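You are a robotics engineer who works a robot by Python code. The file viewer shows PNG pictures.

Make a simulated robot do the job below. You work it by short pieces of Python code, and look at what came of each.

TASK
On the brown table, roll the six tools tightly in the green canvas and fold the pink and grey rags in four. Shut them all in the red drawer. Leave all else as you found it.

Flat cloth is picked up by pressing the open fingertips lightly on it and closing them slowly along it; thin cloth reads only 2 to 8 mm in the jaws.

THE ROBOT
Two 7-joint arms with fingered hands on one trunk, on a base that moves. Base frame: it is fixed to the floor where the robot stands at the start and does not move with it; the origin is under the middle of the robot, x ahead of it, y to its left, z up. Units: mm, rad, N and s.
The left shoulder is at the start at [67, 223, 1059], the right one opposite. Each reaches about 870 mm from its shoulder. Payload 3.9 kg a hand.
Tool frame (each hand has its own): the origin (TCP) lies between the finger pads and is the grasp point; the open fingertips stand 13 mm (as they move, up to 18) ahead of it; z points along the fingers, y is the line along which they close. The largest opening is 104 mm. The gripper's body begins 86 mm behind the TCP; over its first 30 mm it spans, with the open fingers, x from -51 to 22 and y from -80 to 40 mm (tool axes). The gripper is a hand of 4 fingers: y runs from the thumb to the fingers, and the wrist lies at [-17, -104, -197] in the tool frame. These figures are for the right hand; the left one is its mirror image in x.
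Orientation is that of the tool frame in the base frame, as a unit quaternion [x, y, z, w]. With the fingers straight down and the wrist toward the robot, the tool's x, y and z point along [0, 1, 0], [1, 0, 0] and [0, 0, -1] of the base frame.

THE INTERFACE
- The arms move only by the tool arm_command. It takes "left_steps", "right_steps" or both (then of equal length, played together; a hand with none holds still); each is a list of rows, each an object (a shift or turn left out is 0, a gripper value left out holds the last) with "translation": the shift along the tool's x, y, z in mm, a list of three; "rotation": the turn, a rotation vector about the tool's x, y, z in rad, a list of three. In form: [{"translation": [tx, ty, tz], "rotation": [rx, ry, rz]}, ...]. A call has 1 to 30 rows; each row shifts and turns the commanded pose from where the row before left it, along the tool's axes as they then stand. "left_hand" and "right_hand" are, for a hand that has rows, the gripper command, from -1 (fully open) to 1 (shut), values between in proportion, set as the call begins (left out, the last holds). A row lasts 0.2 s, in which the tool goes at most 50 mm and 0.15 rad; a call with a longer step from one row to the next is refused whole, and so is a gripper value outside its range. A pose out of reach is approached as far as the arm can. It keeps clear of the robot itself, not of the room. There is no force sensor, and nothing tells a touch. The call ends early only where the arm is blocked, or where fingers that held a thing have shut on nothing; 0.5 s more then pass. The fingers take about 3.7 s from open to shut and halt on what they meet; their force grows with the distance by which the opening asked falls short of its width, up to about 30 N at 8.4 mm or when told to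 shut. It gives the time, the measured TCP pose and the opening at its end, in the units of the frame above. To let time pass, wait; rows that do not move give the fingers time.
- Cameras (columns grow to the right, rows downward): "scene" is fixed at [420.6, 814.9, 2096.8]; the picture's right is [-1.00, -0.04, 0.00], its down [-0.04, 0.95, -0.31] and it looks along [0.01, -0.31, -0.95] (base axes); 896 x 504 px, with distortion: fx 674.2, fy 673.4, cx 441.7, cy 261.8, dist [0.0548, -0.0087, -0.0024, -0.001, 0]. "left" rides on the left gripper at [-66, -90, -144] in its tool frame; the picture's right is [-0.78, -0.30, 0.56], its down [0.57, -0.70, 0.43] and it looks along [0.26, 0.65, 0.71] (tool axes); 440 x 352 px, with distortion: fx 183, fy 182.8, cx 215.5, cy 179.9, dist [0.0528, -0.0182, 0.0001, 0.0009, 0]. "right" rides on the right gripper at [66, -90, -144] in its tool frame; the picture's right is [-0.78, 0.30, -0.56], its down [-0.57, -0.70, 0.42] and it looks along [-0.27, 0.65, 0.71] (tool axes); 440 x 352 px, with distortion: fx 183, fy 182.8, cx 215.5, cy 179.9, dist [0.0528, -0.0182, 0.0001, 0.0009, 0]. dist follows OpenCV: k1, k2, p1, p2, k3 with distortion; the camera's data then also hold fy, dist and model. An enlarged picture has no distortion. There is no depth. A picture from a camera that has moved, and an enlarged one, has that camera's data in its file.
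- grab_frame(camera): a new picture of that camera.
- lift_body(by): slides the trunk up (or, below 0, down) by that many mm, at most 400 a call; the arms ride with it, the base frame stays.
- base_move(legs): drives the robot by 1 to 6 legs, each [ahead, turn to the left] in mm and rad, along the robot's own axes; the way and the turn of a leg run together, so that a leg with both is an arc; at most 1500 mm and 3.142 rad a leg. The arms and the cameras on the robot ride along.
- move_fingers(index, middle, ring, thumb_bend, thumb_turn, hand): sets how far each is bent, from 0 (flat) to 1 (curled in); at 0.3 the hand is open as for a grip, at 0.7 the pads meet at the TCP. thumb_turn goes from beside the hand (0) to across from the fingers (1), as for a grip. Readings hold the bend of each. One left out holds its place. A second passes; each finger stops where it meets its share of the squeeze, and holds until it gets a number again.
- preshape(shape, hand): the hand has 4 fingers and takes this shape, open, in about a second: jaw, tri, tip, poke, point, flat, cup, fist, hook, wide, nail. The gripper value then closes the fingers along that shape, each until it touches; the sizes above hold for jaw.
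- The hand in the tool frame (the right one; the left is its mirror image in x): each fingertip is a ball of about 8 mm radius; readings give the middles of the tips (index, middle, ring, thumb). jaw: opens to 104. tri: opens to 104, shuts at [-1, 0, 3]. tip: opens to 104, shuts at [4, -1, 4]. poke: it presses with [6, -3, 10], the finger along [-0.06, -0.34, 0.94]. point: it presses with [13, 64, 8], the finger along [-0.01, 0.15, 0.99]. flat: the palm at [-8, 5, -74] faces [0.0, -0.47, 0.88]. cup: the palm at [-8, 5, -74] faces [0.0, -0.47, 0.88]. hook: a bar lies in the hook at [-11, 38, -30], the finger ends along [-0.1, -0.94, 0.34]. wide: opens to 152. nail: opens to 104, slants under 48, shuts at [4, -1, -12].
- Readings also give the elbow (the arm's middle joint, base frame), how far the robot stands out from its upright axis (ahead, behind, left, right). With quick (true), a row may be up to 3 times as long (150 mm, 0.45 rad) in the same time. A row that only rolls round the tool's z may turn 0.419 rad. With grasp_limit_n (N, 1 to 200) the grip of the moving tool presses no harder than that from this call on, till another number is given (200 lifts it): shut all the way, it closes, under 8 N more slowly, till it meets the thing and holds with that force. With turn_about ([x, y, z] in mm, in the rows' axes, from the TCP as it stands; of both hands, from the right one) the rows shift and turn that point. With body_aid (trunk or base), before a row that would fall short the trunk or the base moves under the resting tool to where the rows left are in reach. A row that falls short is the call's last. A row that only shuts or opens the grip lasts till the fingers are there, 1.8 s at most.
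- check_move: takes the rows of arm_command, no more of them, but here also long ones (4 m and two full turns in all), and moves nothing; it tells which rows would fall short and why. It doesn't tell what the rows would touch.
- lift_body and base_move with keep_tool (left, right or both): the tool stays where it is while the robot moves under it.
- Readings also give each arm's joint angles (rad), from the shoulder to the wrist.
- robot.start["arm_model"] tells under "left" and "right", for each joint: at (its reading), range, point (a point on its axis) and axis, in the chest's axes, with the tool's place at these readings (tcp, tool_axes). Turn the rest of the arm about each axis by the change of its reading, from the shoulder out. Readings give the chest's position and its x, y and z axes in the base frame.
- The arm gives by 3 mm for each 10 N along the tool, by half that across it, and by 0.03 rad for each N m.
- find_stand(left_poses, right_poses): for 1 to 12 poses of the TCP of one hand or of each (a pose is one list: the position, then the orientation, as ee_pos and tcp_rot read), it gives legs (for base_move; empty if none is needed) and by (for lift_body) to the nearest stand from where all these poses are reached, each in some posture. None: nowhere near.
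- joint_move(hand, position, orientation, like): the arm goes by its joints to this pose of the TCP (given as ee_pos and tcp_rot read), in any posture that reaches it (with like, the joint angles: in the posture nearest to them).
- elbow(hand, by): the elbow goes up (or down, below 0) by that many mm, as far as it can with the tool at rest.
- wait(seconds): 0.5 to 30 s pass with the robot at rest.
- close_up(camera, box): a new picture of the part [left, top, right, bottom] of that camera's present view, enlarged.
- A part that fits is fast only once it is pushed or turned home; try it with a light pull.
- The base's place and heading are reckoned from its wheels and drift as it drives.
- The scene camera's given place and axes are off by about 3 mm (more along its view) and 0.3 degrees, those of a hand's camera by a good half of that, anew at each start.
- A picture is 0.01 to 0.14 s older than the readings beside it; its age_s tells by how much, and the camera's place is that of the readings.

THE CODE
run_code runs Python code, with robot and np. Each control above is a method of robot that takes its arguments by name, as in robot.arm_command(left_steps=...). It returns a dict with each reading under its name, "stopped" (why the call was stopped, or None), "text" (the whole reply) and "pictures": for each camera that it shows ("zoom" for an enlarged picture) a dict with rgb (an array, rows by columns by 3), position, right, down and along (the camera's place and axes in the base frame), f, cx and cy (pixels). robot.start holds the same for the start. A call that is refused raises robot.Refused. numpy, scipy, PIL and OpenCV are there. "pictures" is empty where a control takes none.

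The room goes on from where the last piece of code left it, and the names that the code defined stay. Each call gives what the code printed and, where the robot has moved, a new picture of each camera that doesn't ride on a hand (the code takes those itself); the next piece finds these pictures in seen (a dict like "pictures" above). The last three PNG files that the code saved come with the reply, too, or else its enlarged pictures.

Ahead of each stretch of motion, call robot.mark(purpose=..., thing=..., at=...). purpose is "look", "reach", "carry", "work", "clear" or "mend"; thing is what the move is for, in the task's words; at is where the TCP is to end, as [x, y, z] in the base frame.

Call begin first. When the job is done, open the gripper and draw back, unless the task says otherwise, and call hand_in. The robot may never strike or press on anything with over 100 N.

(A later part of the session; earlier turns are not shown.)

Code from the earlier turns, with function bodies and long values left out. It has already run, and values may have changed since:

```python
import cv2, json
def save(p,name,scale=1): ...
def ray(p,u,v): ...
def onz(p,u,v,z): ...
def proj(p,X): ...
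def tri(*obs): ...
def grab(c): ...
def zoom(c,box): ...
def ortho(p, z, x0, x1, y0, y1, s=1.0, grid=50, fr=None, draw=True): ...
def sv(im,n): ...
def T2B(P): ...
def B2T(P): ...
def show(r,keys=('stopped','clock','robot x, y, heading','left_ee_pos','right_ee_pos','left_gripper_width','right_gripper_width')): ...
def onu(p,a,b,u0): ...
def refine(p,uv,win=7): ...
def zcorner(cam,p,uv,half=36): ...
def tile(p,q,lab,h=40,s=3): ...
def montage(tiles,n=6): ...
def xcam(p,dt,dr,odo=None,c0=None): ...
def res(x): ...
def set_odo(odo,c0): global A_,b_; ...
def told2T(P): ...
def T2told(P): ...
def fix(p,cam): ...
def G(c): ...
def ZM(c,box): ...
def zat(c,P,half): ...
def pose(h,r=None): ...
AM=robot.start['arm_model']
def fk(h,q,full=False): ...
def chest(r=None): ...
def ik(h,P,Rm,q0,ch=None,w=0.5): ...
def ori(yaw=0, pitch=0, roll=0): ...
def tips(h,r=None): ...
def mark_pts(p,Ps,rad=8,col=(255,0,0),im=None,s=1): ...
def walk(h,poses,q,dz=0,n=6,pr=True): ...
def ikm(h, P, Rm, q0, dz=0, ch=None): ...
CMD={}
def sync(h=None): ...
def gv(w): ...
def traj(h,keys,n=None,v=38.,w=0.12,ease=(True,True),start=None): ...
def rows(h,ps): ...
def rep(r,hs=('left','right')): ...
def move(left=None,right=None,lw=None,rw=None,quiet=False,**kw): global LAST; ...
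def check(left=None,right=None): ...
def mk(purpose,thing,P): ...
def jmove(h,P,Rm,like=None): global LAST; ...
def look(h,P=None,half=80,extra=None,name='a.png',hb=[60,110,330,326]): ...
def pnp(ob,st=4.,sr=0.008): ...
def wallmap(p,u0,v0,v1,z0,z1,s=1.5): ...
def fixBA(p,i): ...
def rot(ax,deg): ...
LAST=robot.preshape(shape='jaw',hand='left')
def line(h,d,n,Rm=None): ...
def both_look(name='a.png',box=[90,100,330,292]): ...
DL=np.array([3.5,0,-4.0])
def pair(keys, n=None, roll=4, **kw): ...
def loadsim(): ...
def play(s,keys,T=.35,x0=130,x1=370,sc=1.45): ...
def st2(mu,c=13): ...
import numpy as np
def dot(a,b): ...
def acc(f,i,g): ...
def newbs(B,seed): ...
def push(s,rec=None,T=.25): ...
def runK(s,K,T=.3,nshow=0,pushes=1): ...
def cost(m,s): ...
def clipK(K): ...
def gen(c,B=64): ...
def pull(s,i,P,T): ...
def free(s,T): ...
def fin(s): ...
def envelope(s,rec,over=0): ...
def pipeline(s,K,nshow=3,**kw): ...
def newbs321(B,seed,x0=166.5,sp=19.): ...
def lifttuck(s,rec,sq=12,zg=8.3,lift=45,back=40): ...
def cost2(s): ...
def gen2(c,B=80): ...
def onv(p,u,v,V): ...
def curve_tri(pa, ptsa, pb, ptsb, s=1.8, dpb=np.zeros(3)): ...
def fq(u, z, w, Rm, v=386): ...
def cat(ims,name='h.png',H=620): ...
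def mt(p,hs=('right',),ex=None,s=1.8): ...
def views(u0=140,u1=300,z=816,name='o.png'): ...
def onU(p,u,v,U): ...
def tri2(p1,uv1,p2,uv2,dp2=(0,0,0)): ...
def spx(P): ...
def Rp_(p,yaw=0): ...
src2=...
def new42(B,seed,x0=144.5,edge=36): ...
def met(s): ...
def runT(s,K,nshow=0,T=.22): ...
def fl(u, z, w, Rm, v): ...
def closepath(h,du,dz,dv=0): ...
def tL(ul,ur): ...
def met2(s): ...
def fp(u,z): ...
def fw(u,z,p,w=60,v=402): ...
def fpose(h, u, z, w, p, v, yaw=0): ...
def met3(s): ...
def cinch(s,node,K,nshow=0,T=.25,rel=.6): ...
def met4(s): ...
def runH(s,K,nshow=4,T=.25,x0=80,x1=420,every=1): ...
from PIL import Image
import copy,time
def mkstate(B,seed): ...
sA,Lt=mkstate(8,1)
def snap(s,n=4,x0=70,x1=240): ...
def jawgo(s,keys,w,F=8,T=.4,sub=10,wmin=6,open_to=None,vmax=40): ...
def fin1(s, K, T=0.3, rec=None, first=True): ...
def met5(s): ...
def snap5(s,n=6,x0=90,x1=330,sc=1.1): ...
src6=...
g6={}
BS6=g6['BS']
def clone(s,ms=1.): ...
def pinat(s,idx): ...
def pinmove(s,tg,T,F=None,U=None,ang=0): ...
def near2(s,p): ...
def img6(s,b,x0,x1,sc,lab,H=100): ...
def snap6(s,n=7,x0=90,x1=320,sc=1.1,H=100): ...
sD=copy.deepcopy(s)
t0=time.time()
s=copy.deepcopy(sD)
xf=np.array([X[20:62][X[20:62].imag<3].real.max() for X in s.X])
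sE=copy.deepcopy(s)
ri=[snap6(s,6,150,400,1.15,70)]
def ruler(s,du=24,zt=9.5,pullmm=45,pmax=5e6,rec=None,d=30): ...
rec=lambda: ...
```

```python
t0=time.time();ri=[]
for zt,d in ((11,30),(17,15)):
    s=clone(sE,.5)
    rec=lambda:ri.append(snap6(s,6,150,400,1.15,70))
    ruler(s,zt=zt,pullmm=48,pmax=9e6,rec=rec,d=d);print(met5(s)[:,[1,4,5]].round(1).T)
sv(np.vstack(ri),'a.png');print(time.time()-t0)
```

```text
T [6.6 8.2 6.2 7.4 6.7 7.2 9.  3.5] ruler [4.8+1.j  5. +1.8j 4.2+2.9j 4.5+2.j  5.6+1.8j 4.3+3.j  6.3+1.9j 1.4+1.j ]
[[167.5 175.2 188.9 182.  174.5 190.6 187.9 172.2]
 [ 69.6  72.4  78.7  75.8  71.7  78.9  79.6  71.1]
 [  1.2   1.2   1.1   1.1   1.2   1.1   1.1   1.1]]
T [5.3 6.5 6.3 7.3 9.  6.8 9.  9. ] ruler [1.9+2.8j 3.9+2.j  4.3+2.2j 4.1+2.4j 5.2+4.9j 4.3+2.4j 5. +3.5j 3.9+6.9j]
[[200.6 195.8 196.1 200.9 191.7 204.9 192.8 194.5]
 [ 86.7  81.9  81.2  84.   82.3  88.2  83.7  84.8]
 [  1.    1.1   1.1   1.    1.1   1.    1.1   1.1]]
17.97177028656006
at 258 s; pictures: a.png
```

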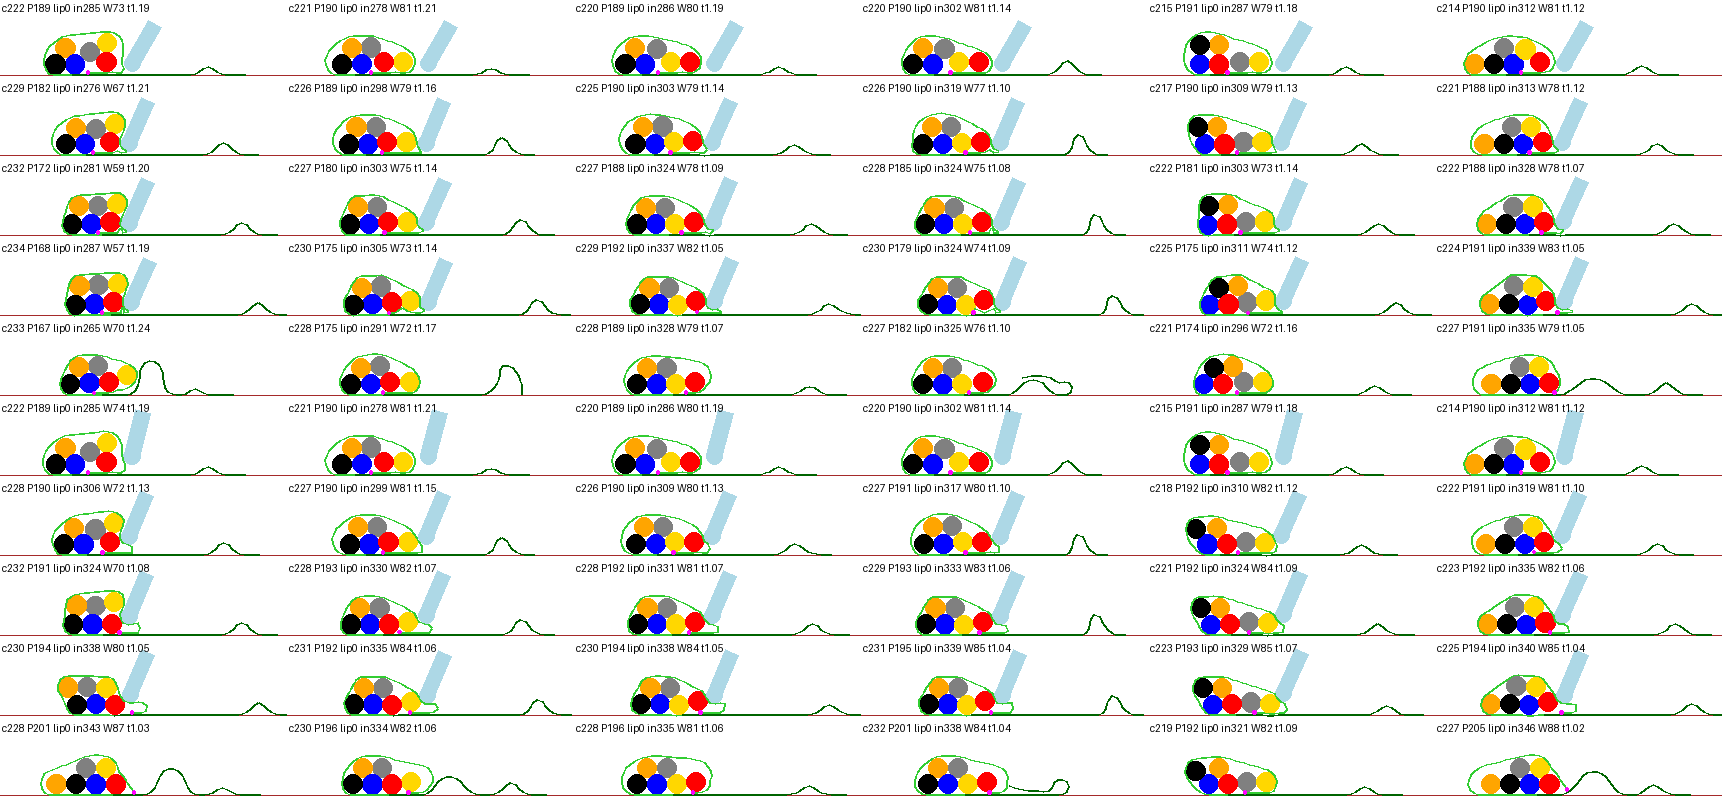

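```python
zE=ZM('left',[225,135,305,165+34]);zS=ZM('scene',[435,335,515,380]);zS2=ZM('scene',[400,232,480,277])
sv(cv2.resize(np.asarray(zE['rgb']).astype(np.uint8),None,fx=2.5,fy=2.5,interpolation=cv2.INTER_CUBIC),'a.png')
sv(np.vstack([zS['rgb'],zS2['rgb']]),'b.png')
print(np.round(AM['right']['range'],2).T,np.round(AM['left']['range'],2).T)
qR=np.array(LAST['right_joint angles']);qL=np.array(LAST['left_joint angles'])
for yw in (90,70,55):
  for th in (45,):
    for P in ((150,268,830),(180,268,885),(255,268,830)):
        q,e,el=ikm('right',P,ori(yw,-th,0),qR);q2,e2,el2=ikm('left',(P[0],474,P[2]),ori(-yw,-th,0),qL)
        print(yw,th,P,q.round(2),round(e,1),el.round(),'|',q2.round(2),round(e2,1),el2.round())
```

```text
[[-1.15 -0.4  -2.57  0.03 -2.86 -2.01 -3.  ]
 [ 2.97  2.57  2.57  2.51  2.86  2.01  3.  ]] [[-1.15 -0.4  -2.57  0.03 -2.86 -2.01 -3.  ]
 [ 2.97  2.57  2.57  2.51  2.86  2.01  3.  ]]
90 45 (150, 268, 830) [ 0.57  0.91 -1.16  1.2  -0.25  1.16  0.94] 0.0 [-127.  -33. 1056.] | [ 0.22  0.5  -0.2   1.5   1.95 -1.35 -1.49] 0.0 [-174.  740.  966.]
90 45 (180, 268, 885) [ 0.66  0.95 -1.16  1.23 -0.23  1.16  1.04] 0.0 [-111.  -38. 1080.] | [ 0.3   0.52 -0.17  1.53  1.96 -1.36 -1.37] 0.0 [-150.  744.  978.]
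90 45 (255, 268, 830) [ 0.95  0.52 -1.75  0.43  0.29  1.49  0.86] 0.1 [ -33.   80. 1065.] | [ 0.65  0.38 -0.17  0.85  1.91 -1.49 -1.66] 0.0 [ -59.  687. 1016.]
70 45 (150, 268, 830) [ 0.28  0.99 -0.96  1.53 -0.17  0.74  0.87] 0.0 [-196.  -59. 1045.] | [-0.04  0.42 -0.13  1.8   1.75 -1.04 -1.35] 0.0 [-253.  727.  943.]
70 45 (180, 268, 885) [ 0.38  1.05 -0.95  1.58 -0.17  0.71  1.  ] 0.0 [-176.  -67. 1068.] | [ 0.05  0.46 -0.11  1.85  1.73 -1.03 -1.2 ] 0.0 [-225.  737.  951.]
70 45 (255, 268, 830) [ 0.57  0.76 -1.02  1.04 -0.2   0.92  0.98] 0.0 [-113.   -1. 1034.] | [ 0.31  0.35 -0.09  1.37  1.76 -1.11 -1.42] 0.0 [-148.  701.  960.]
55 45 (150, 268, 830) [ 0.07  0.96 -0.81  1.74 -0.04  0.43  0.7 ] 0.0 [-247.  -58. 1027.] | [-0.19  0.44 -0.2   1.97  1.62 -0.69 -1.24] 0.0 [-300.  732.  946.]
55 45 (180, 268, 885) [ 0.13  0.99 -0.75  1.77 -0.18  0.39  0.94] 0.0 [-229.  -64. 1040.] | [-0.1   0.5  -0.2   2.04  1.52 -0.68 -1.01] 0.0 [-270.  747.  952.]
55 45 (255, 268, 830) [ 0.38  0.81 -0.9   1.35 -0.09  0.54  0.86] 0.0 [-160.  -21. 1019.] | [ 0.13  0.36 -0.16  1.62  1.63 -0.77 -1.26] 0.0 [-199.  707.  944.]
at 258 s; pictures: a.png, b.png
```

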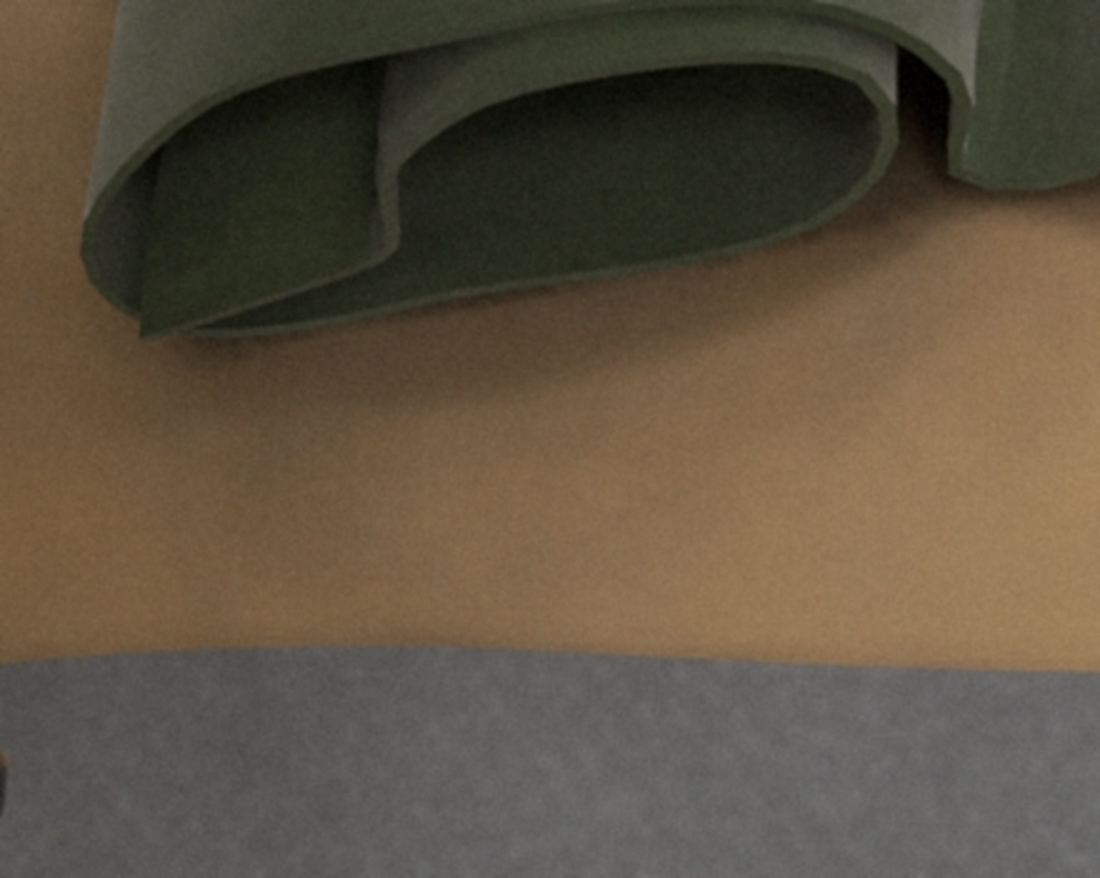

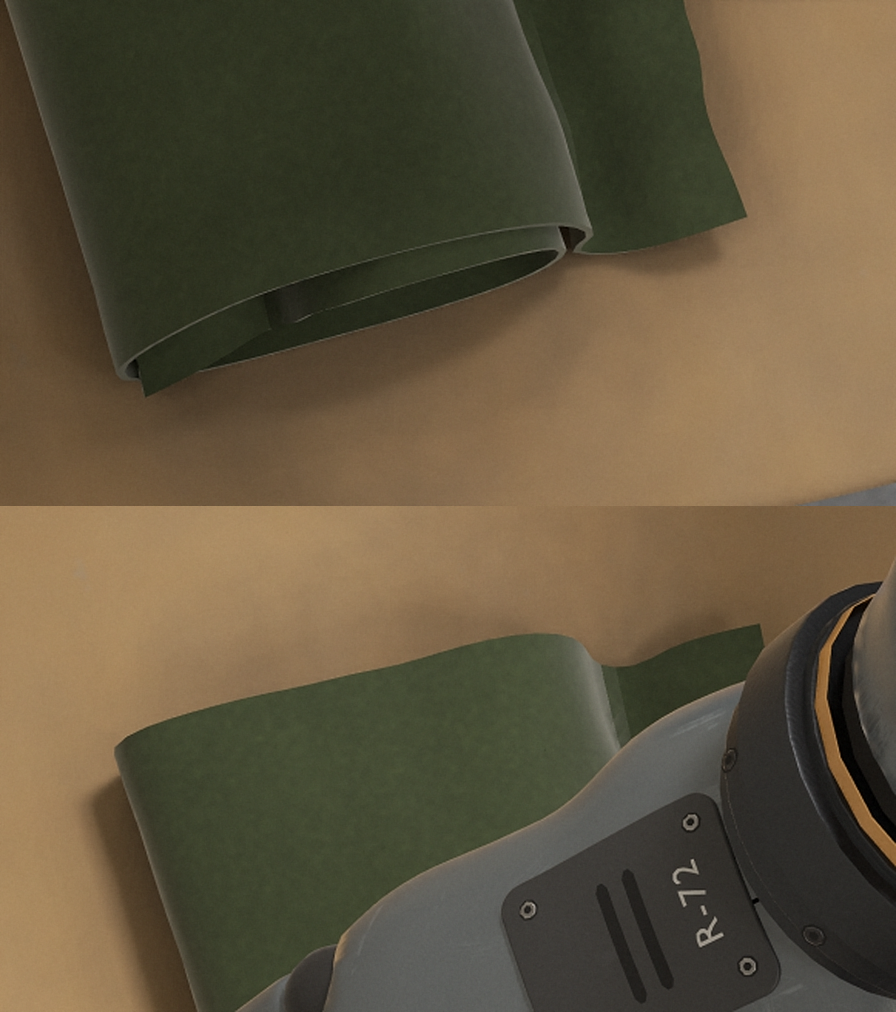

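```python
k=1/2.5
for nm,a,b in [('inner corner',(142,335),(145,396)),('inner crease',(398,250),(272,327)),('near fold',(893,115),(562,251)),('outer crease',(955,170),(577,250)),('far fold',(85,255),(120,374))]:
    print(nm,tri2(zS,b,zE,(a[0]*k,a[1]*k),(-6,0,0)))
for v0 in (491,):
    for nm,pts in [('inner top',[(400,160),(480,110),(600,78),(740,62),(840,75),(890,110)]),('bottom',[(860,190),(780,235),(600,272),(400,305),(200,332)])]:
        print(nm,[np.round(onv(zE,x*k,y*k,v0)-[6,0,0]).tolist() for x,y in pts])
for nm,pts in [('outer top',[(120,170),(230,98),(400,55),(600,18),(750,2),(880,22),(960,80)])]:
    print(nm,[np.round(onv(zE,x*k,y*k,486)-[6,0,0]).tolist() for x,y in pts])
for x,y,z in [(115,748,815),(250,700,825),(400,663,830),(540,633,836),(620,666,805),(760,624,815)]:
    print(onz(zS2,x,y-506,z).round(1))
```

```text
inner corner (array([207.465, 491.904, 806.813]), [1.6, 1.6])
inner crease (array([182.217, 485.29 , 802.826]), [0.5, 0.5])
near fold (array([132.385, 488.313, 811.943]), [1.3, 1.3])
outer crease (array([128.869, 487.43 , 801.509]), [1.5, 1.5])
far fold (array([210.519, 487.988, 816.024]), [1.0, 1.0])
inner top [[175.0, 491.0, 823.0], [166.0, 491.0, 827.0], [155.0, 491.0, 828.0], [143.0, 491.0, 826.0], [136.0, 491.0, 821.0], [133.0, 491.0, 815.0]]
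bottom [[138.0, 491.0, 805.0], [146.0, 491.0, 801.0], [163.0, 491.0, 800.0], [183.0, 491.0, 801.0], [204.0, 491.0, 803.0]]
outer top [[204.0, 486.0, 824.0], [189.0, 486.0, 831.0], [172.0, 486.0, 831.0], [154.0, 486.0, 830.0], [142.0, 486.0, 827.0], [133.0, 486.0, 821.0], [128.0, 486.0, 811.0]]
[212.8 246.6 815. ]
[187.9 247.9 825. ]
[160.8 250.4 830. ]
[136. 254. 836.]
[120.4 253.8 805. ]
[ 95.2 256.4 815. ]
at 258 s; pictures: none, as the robot has not moved
```

```python
OFF={'left':np.array(DL,float),'right':np.array([-1.7,0,0])}
def tpose(h,T,w,yaw,th,phi=0):
    # pose for the true centre of the thumb tip
    Rm=rot('y',phi)@ori(yaw if h=='right' else -yaw,-th,0)
    return (np.array(T,float)+OFF[h]-Rm@np.array([0,-(w/2+8),2.]),Rm)
def lowpts(path,w,h):
    sx=1 if h=='right' else -1
    L=np.array([[0,-(w/2+8),2],[12*sx,w/2+8,4],[-35*sx,w/2+8,0],[66*sx,-90,-144],[-17*sx,-104,-197]])
    return np.array([[P+Rm@l for l in L] for P,Rm in path])
er=tpose('right',(145,232,816),44,70,42);el=tpose('left',(145,509,816),44,70,42)
pr=traj('right',[((163,325,888),ori(25,-12,1)),((156,268,870),ori(55,-32,0)),er],v=40,w=.13)
pl=traj('left',[((175,540,858),ori(-66,-24,-2)),el],n=len(pr))
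print(len(pr));print(lowpts(pr,70,'right')[:,[0,1,3]].round().reshape(len(pr),-1));print(lowpts(pl,44,'left')[:,[0,1,3]].round().reshape(len(pr),-1))
check(pl,pr)
```

```text
13
[[ 125.  369.  872.  209.  389.  873.   69.  423. 1020.]
 [ 124.  352.  876.  207.  379.  880.   57.  400. 1021.]
 [ 124.  332.  878.  203.  368.  887.   44.  372. 1019.]
 [ 125.  314.  878.  198.  358.  892.   33.  343. 1014.]
 [ 126.  297.  875.  194.  348.  894.   23.  314. 1006.]
 [ 128.  281.  870.  188.  338.  895.   17.  283.  995.]
 [ 130.  267.  864.  183.  328.  895.   13.  252.  982.]
 [ 132.  254.  857.  177.  319.  893.   11.  222.  968.]
 [ 135.  243.  849.  171.  310.  891.   13.  193.  952.]
 [ 137.  235.  840.  165.  302.  886.   17.  167.  935.]
 [ 139.  228.  825.  158.  295.  877.   23.  143.  912.]
 [ 140.  224.  813.  153.  291.  868.   29.  128.  894.]
 [ 140.  223.  807.  151.  288.  863.   33.  121.  884.]]
[[183. 613. 849. 203. 555. 849. 103. 642. 997.]
 [181. 608. 849. 199. 549. 853.  96. 644. 994.]
 [178. 601. 849. 195. 542. 857.  89. 646. 989.]
 [174. 593. 849. 190. 535. 860.  82. 647. 982.]
 [171. 585. 848. 186. 527. 863.  75. 647. 975.]
 [168. 576. 846. 181. 519. 865.  69. 647. 966.]
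 [165. 566. 844. 177. 511. 867.  63. 645. 957.]
 [162. 556. 842. 172. 502. 867.  57. 643. 947.]
 [158. 546. 837. 167. 493. 866.  52. 639. 933.]
 [155. 534. 830. 163. 483. 862.  47. 634. 917.]
 [152. 522. 821. 158. 473. 857.  42. 628. 900.]
 [150. 513. 815. 155. 465. 853.  39. 623. 887.]
 [148. 509. 812. 153. 462. 851.  38. 620. 880.]]
every row is in reach
left fingertips at the last pose, as now bent (base frame): [[351.0, 583.0, 850.0], [367.0, 595.0, 850.0], [381.0, 610.0, 852.0], [331.0, 622.0, 813.0]]
right fingertips at the last pose, as now bent (base frame): [[406.0, 422.0, 871.0], [429.0, 422.0, 871.0], [451.0, 420.0, 875.0], [417.0, 339.0, 798.0]]
at 258 s; pictures: scene
```

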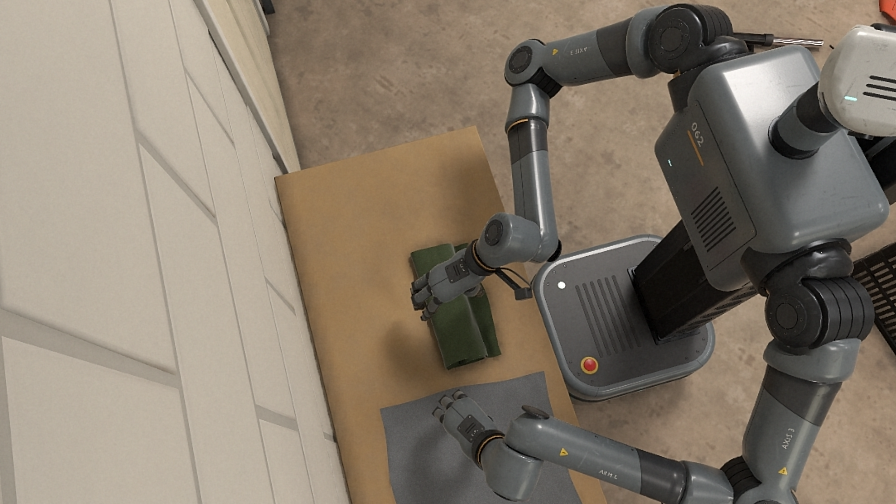

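```python
mk('reach','green canvas',er[0])
move(pl,pr,lw=44,rw=44)
def ends(name='a.png',half=75):
    a=zat('right',tips('right')[3]+[5,25,0],half);b=zat('left',tips('left')[3]+[5,-25,0],half)
    sv(np.hstack([mark_pts(b,tips('left'),0.5,s=2,col=(0,255,255)),mark_pts(a,tips('right'),0.5,s=2,col=(0,255,255))]),name);return b,a
eLz,eRz=ends()
zs=ZM('scene',[370,205,570,400]);sv(mark_pts(zs,np.vstack([tips('left'),tips('right')]),0.5,s=1.6,col=(0,255,255)),'b.png')
print(tips('left').round(1),tips('right').round(1))
```

```text
t 261.1 stopped None
  left [156.3 490.1 834.1] err [0.7 0.8 0.5] [0.2 0.1 0. ] w 44.2 q [ 0.    0.6  -0.21  1.8   1.85 -0.93 -1.32] 
    tips [[156.9, 463.3, 851.3], [175.3, 470.7, 851.3], [194.3, 479.9, 853.4], [149.6, 509.5, 811.7]]
  right [149.5 251.2 836.7] err [-0.9 -0.5 -0.9] [ 0.1 -0.3 -0.1] w 43.6 q [ 0.43  1.14 -1.18  1.62  0.08  0.7   0.73] 
    tips [[149.4, 277.6, 852.8], [168.1, 270.6, 853.7], [187.2, 260.7, 857.2], [142.3, 231.8, 813.9]]
[[156.9 463.3 851.3]
 [175.3 470.7 851.3]
 [194.3 479.9 853.4]
 [149.6 509.5 811.7]] [[149.4 277.6 852.8]
 [168.1 270.6 853.7]
 [187.2 260.7 857.2]
 [142.3 231.8 813.9]]
at 261 s; pictures: scene, a.png, b.png
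```

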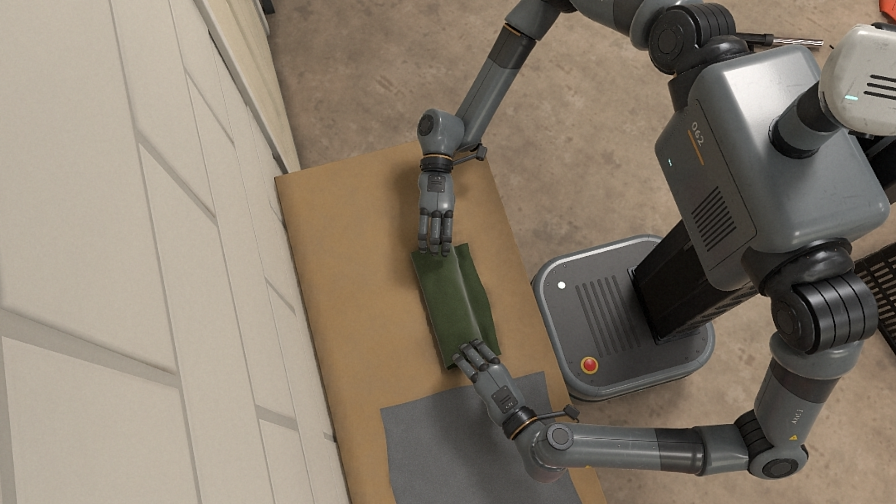

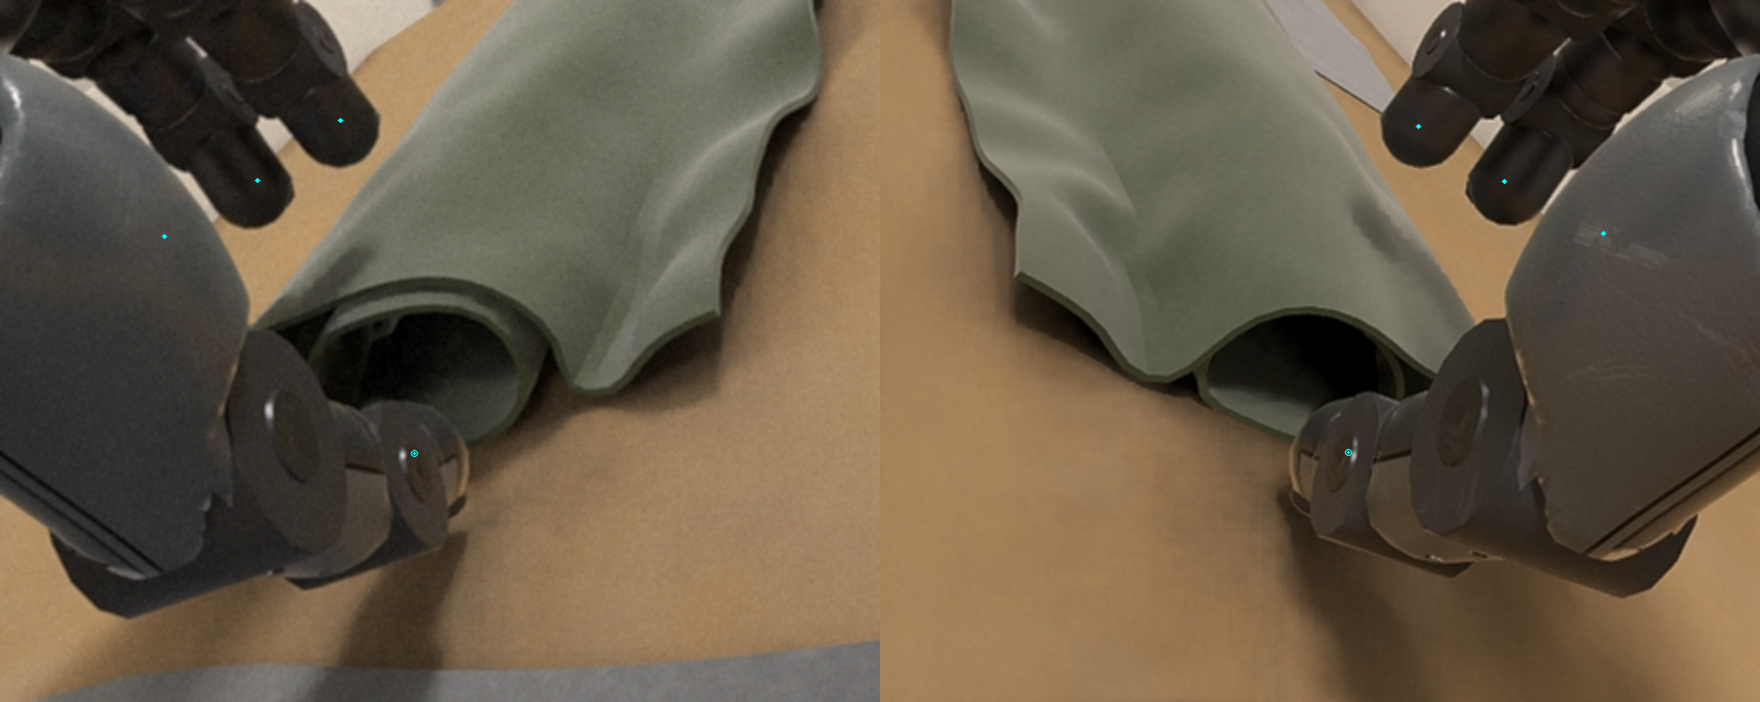

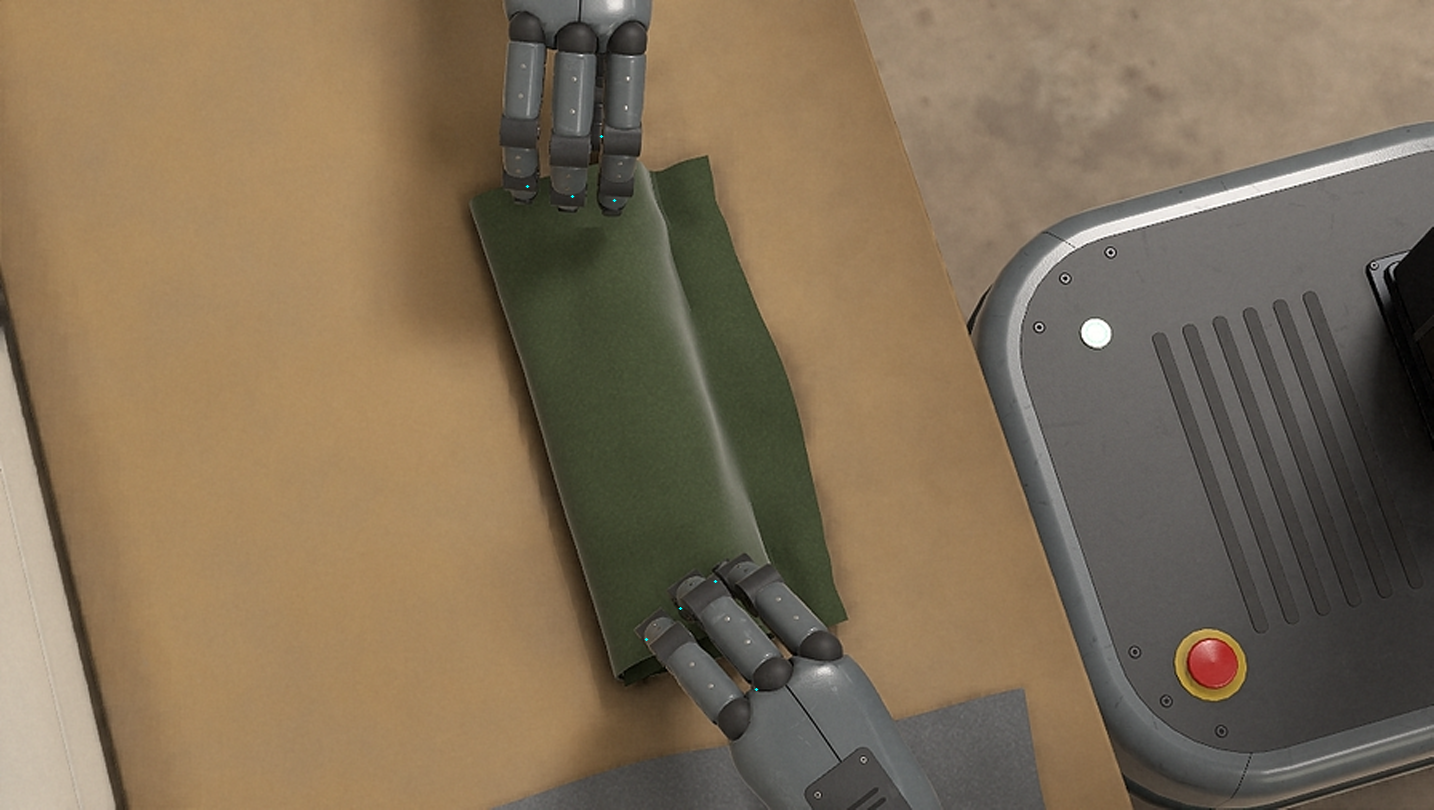

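```python
print('L',[np.round(onv(eLz,x/2,y/2,489),1).tolist() for x,y in [(430,308),(430,280),(525,385),(480,438),(315,360),(585,390),(718,314)]])
print('L z',[np.round(onz(eLz,x/2,y/2,z),1).tolist() for x,y,z in [(480,440,799),(585,392,799)]])
print('R',[np.round(onv(eRz,(x-880)/2,y/2,254),1).tolist() for x,y in [(1310,312),(1203,375),(1400,380),(1280,432),(1155,380),(1018,272)]])
print('R z',[np.round(onz(eRz,(x-880)/2,y/2,z),1).tolist() for x,y,z in [(1280,434,801),(1155,381,801)]])
a=zat('right',(152,256,815),32);b=zat('left',(155,489,813),32)
f=lambda p:np.clip((np.asarray(p['rgb'])/255.)**.55*255,0,255)
cat([f(b),f(a)],'a.png',700)
```

```text
L [[146.7, 489.0, 822.2], [143.2, 489.0, 826.5], [141.2, 489.0, 803.7], [155.7, 489.0, 797.3], [174.4, 489.0, 822.0], [132.5, 489.0, 799.4], [106.3, 489.0, 803.9]]
L z [[153.1, 492.2, 799.0], [132.8, 488.9, 799.0]]
R [[138.0, 254.0, 821.7], [128.9, 254.0, 804.7], [163.4, 254.0, 816.8], [149.0, 254.0, 799.7], [122.2, 254.0, 801.1], [92.8, 254.0, 809.8]]
R z [[146.9, 251.3, 801.0], [122.2, 253.9, 801.0]]
at 261 s; pictures: a.png
```

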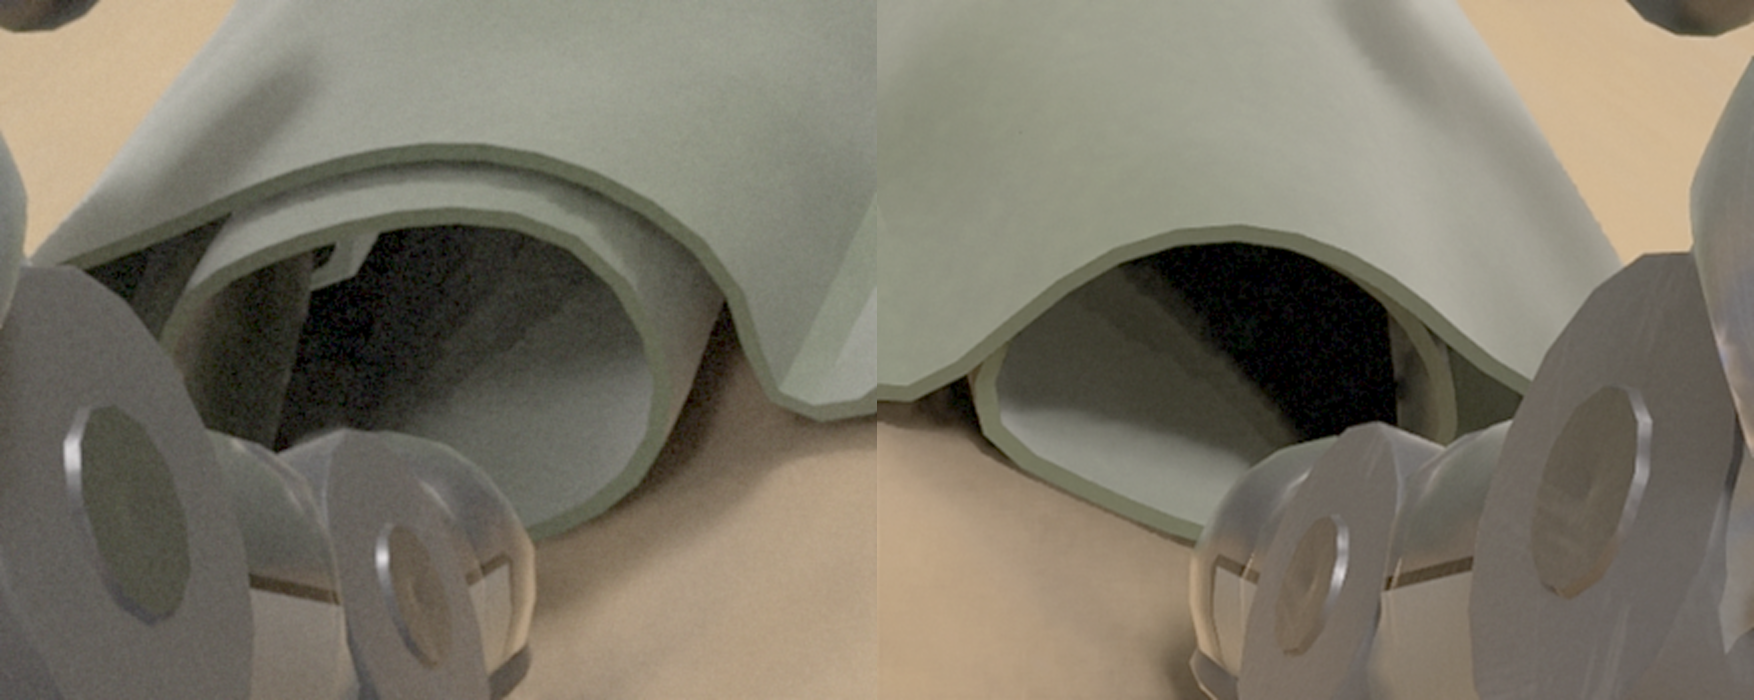

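```python
dl=np.array([156,472.5,810.8])-tips('left')[3];dr=np.array([147,272,812.3])-tips('right')[3]
pl=traj('left',[(CMD['left'][0]+dl,None)],n=4);pr=traj('right',[(CMD['right'][0]+dr,None)],n=4)
mk('reach','green canvas',pr[-1][0]);move(pl,pr)
eLz,eRz=ends()
```

```text
t 262.2 stopped None
  left [163.  452.8 833.2] err [0.9 0.5 0.5] [0.3 0.1 0.1] w 44.2 q [ 0.04  0.56 -0.29  1.81  1.77 -0.87 -1.27] 
    tips [[163.5, 425.9, 850.4], [182.0, 433.3, 850.3], [201.0, 442.6, 852.5], [155.3, 473.1, 811.2]]
  right [155.3 291.5 835. ] err [ 0.2 -0.4 -0.9] [ 0.  -0.2 -0.1] w 43.6 q [ 0.46  1.07 -1.19  1.63  0.06  0.6   0.74] 
    tips [[155.2, 318.0, 851.1], [173.8, 310.9, 852.0], [193.0, 301.1, 855.5], [148.1, 272.1, 812.3]]
at 262 s; pictures: scene, a.png
```

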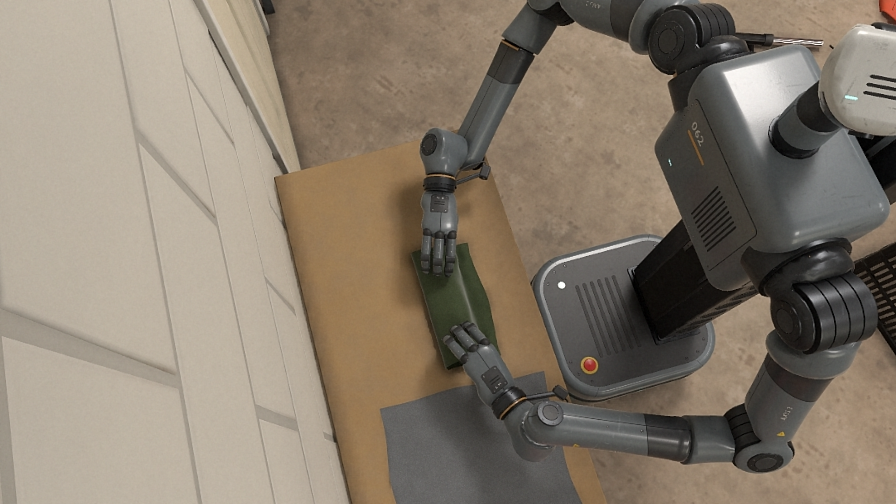

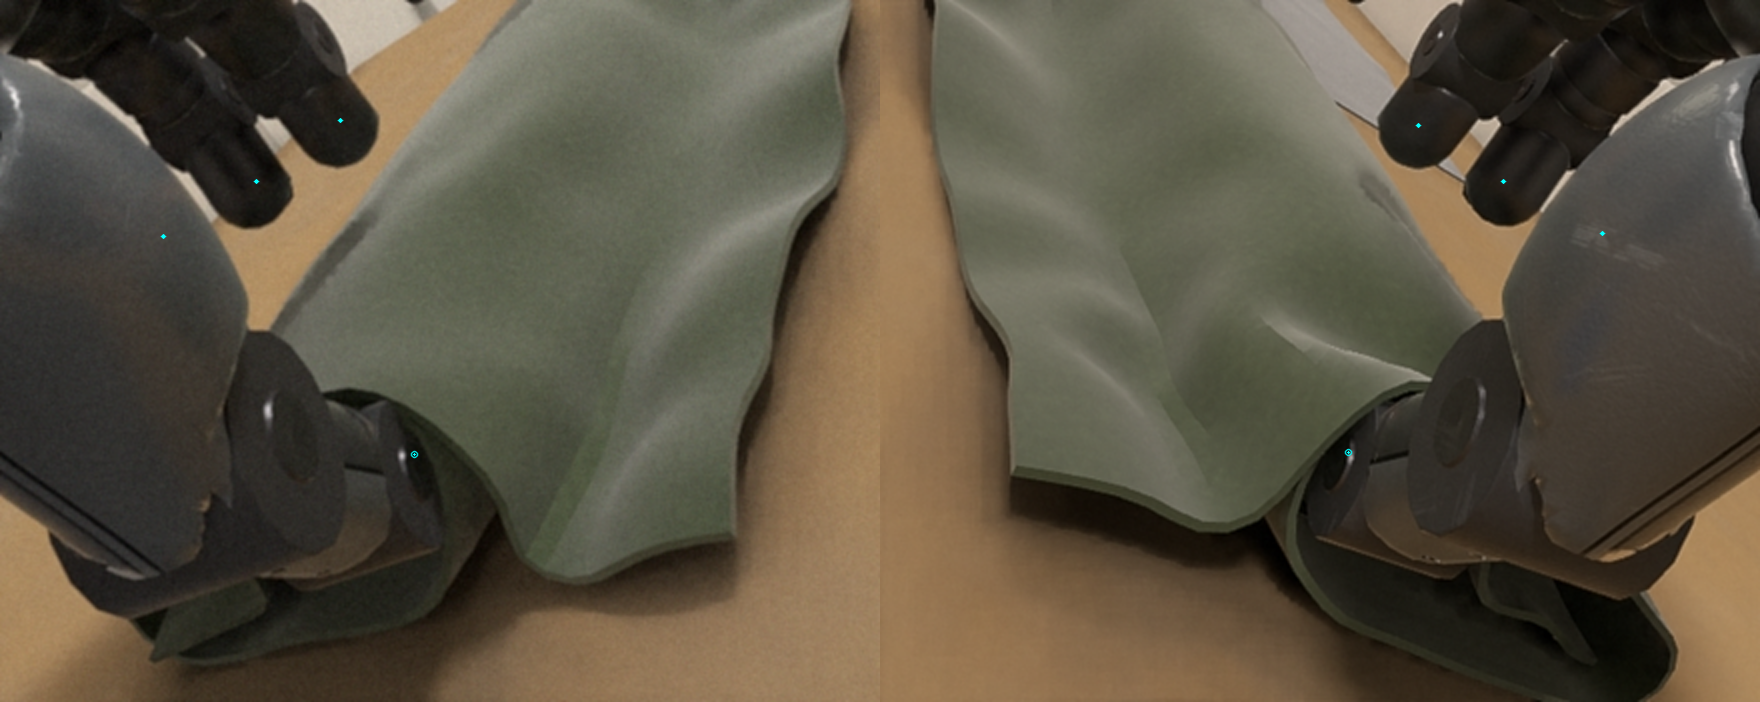

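```python
a=zat('right',tips('right')[3]+[0,-12,0],40);b=zat('left',tips('left')[3]+[0,12,0],40)
cat([f(b),f(a)],'a.png',700)
sv(ZM('scene',[395,228,515,390])['rgb'],'b.png')
```

```text
at 262 s; pictures: a.png, b.png
```

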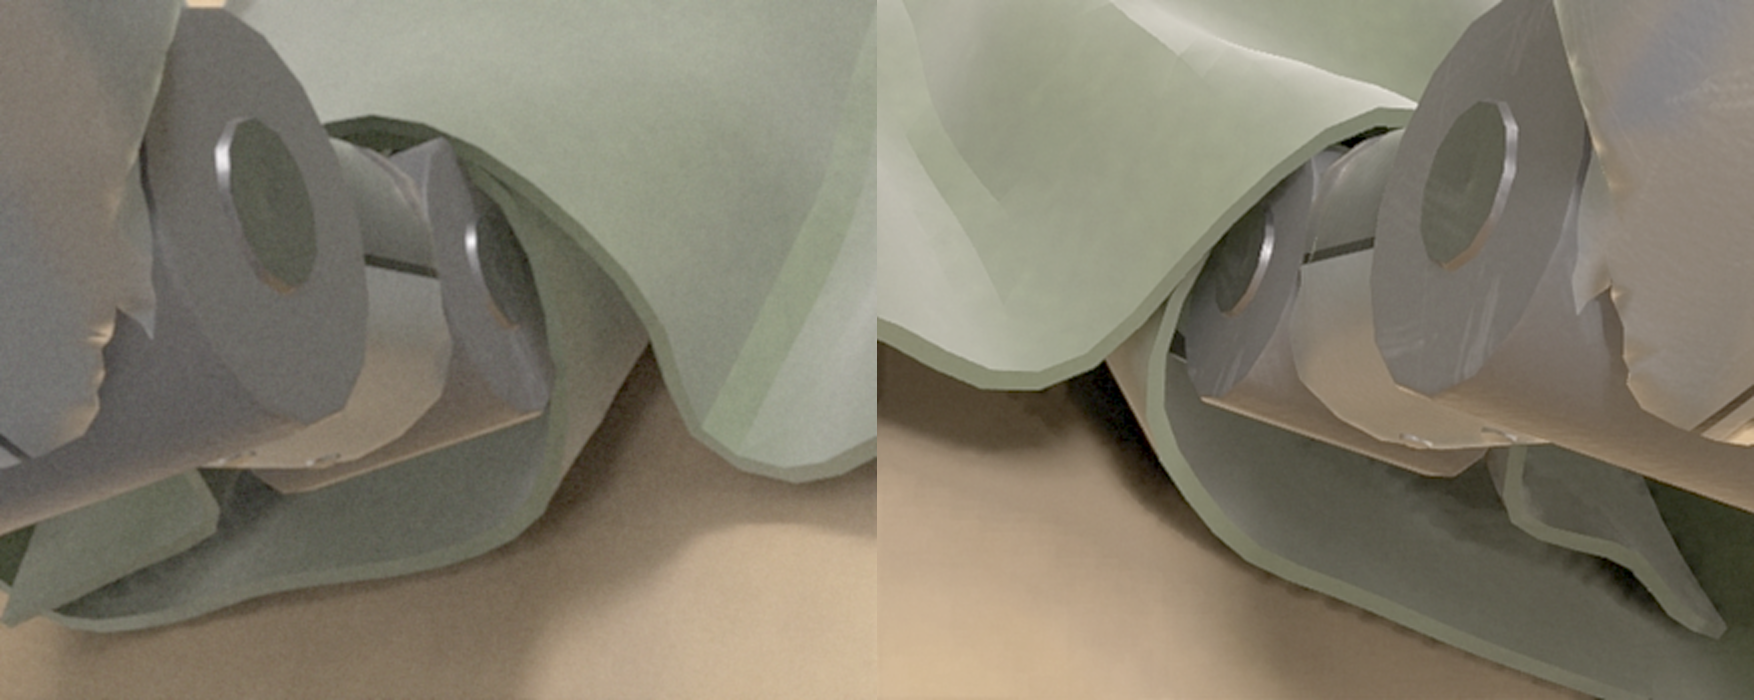

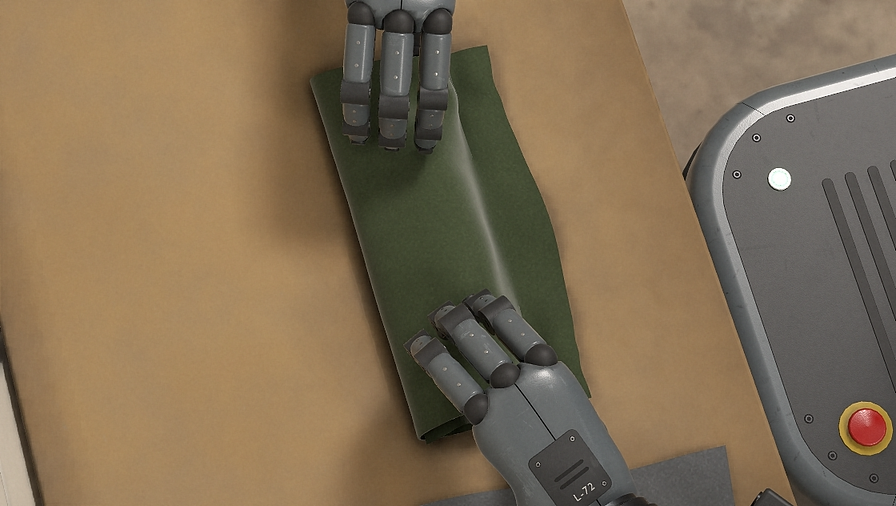

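```python
def cp(h,d,n=7,m=9):
    P,Rm=CMD[h];return [(P+np.array(d,float)*min(1,(i+1)/n),Rm) for i in range(m)]
pl=cp('left',(-5,12,4));pr=cp('right',(-5,-12,4))
mk('work','green canvas',pr[-1][0]);r=move(pl,pr,lw=0,rw=0,grasp_limit_n=20)
eLz,eRz=ends()
```

```text
t 264.5 stopped None
  left [158.  465.3 836.9] err [0.9 1.  0.2] [ 0.3  0.1 -0.1] w 0.0 q [ 0.02  0.58 -0.26  1.83  1.8  -0.89 -1.28] 
    tips [[153.2, 457.2, 835.5], [169.1, 465.0, 834.5], [184.8, 475.3, 837.4], [155.3, 472.0, 825.9]]
  right [149.  279.  839.2] err [-1.1 -0.9 -0.7] [ 0.  -0.2 -0.1] w 0.0 q [ 0.44  1.11 -1.18  1.66  0.07  0.62  0.74] 
    tips [[145.0, 288.2, 838.6], [161.4, 281.2, 839.7], [176.8, 270.2, 838.6], [147.8, 274.0, 830.2]]
at 265 s; pictures: scene, a.png
```

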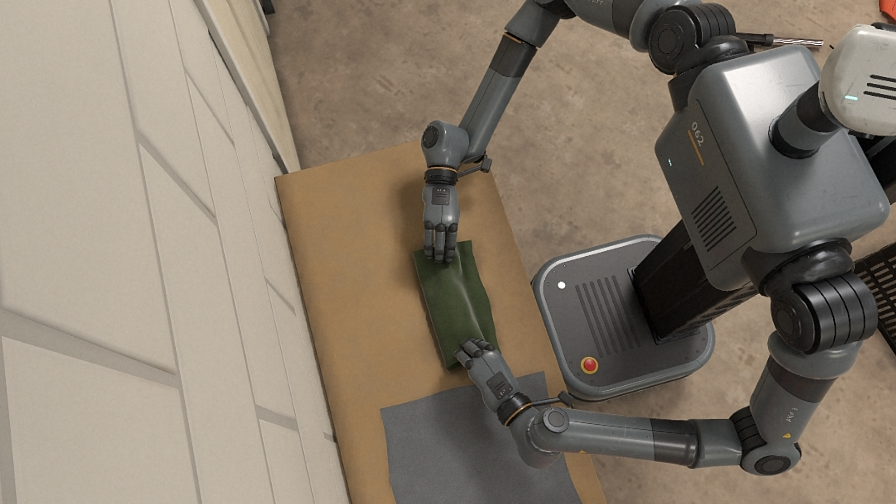

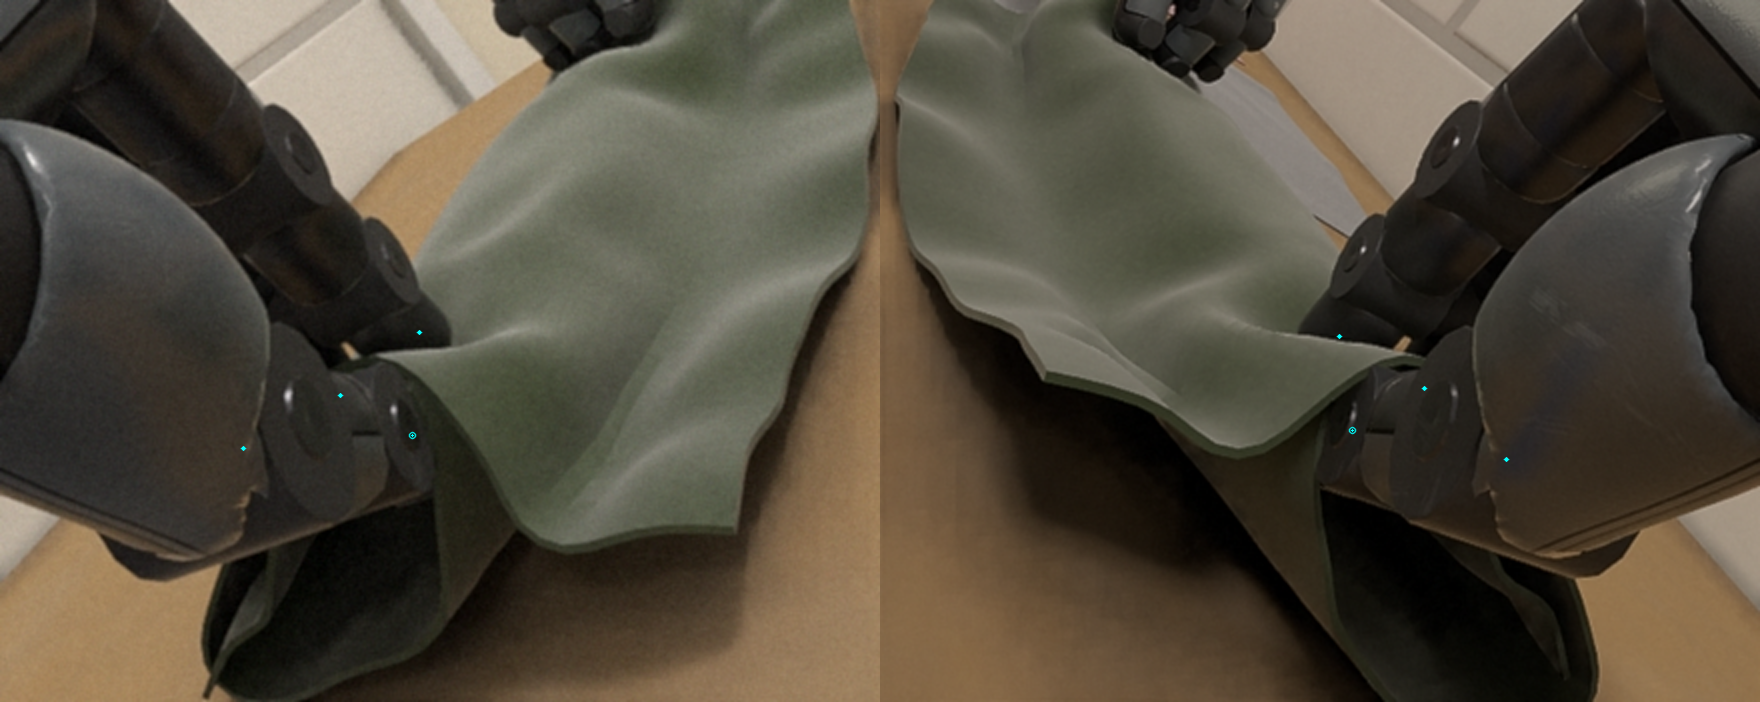

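```python
P0={h:CMD[h] for h in ('left','right')}
def sl(keys,n=None,v=14,**kw):
    # keys: (du, dz, phi, dv inward) from the pinch poses P0
    out={}
    for h,sg in (('left',-1),('right',1)):
        P,Rm=P0[h];ks=[(P+[du,sg*dv,dz],rot('y',ph)@Rm) for du,dz,ph,dv in keys]
        out[h]=traj(h,ks,n=n,v=v,**kw);n=len(out[h])
    return out['left'],out['right']
pl,pr=sl([(3,18,0,0),(12,33,0,1)],v=9)
mk('work','green canvas',pr[-1][0]);move(pl,pr)
def ends2(name='a.png'):
    a=ZM('right',[60,100,310,300+52]);b=ZM('left',[130,100,380,300+52]);cat([f(b),f(a)],name,700);return b,a
f=lambda p:np.clip((np.asarray(p['rgb'])/255.)**.7*255,0,255)
eLz,eRz=ends2()
```

```text
t 266.2 stopped None
  left [169.7 464.6 870.2] err [0.6 1.3 0.5] [0.3 0.2 0. ] w 0.0 q [ 0.06  0.62 -0.26  1.88  1.79 -0.87 -1.18] 
    tips [[164.6, 457.6, 868.9], [180.7, 464.4, 867.8], [196.4, 474.7, 870.7], [167.6, 470.3, 860.3]]
  right [161.5 280.2 871.9] err [-0.7 -0.7 -1. ] [ 0.  -0.2 -0.1] w 0.0 q [ 0.49  1.16 -1.17  1.71  0.06  0.6   0.81] 
    tips [[157.2, 287.3, 870.3], [173.4, 280.8, 869.1], [189.3, 271.4, 871.3], [161.1, 275.7, 862.6]]
at 266 s; pictures: scene, a.png
```

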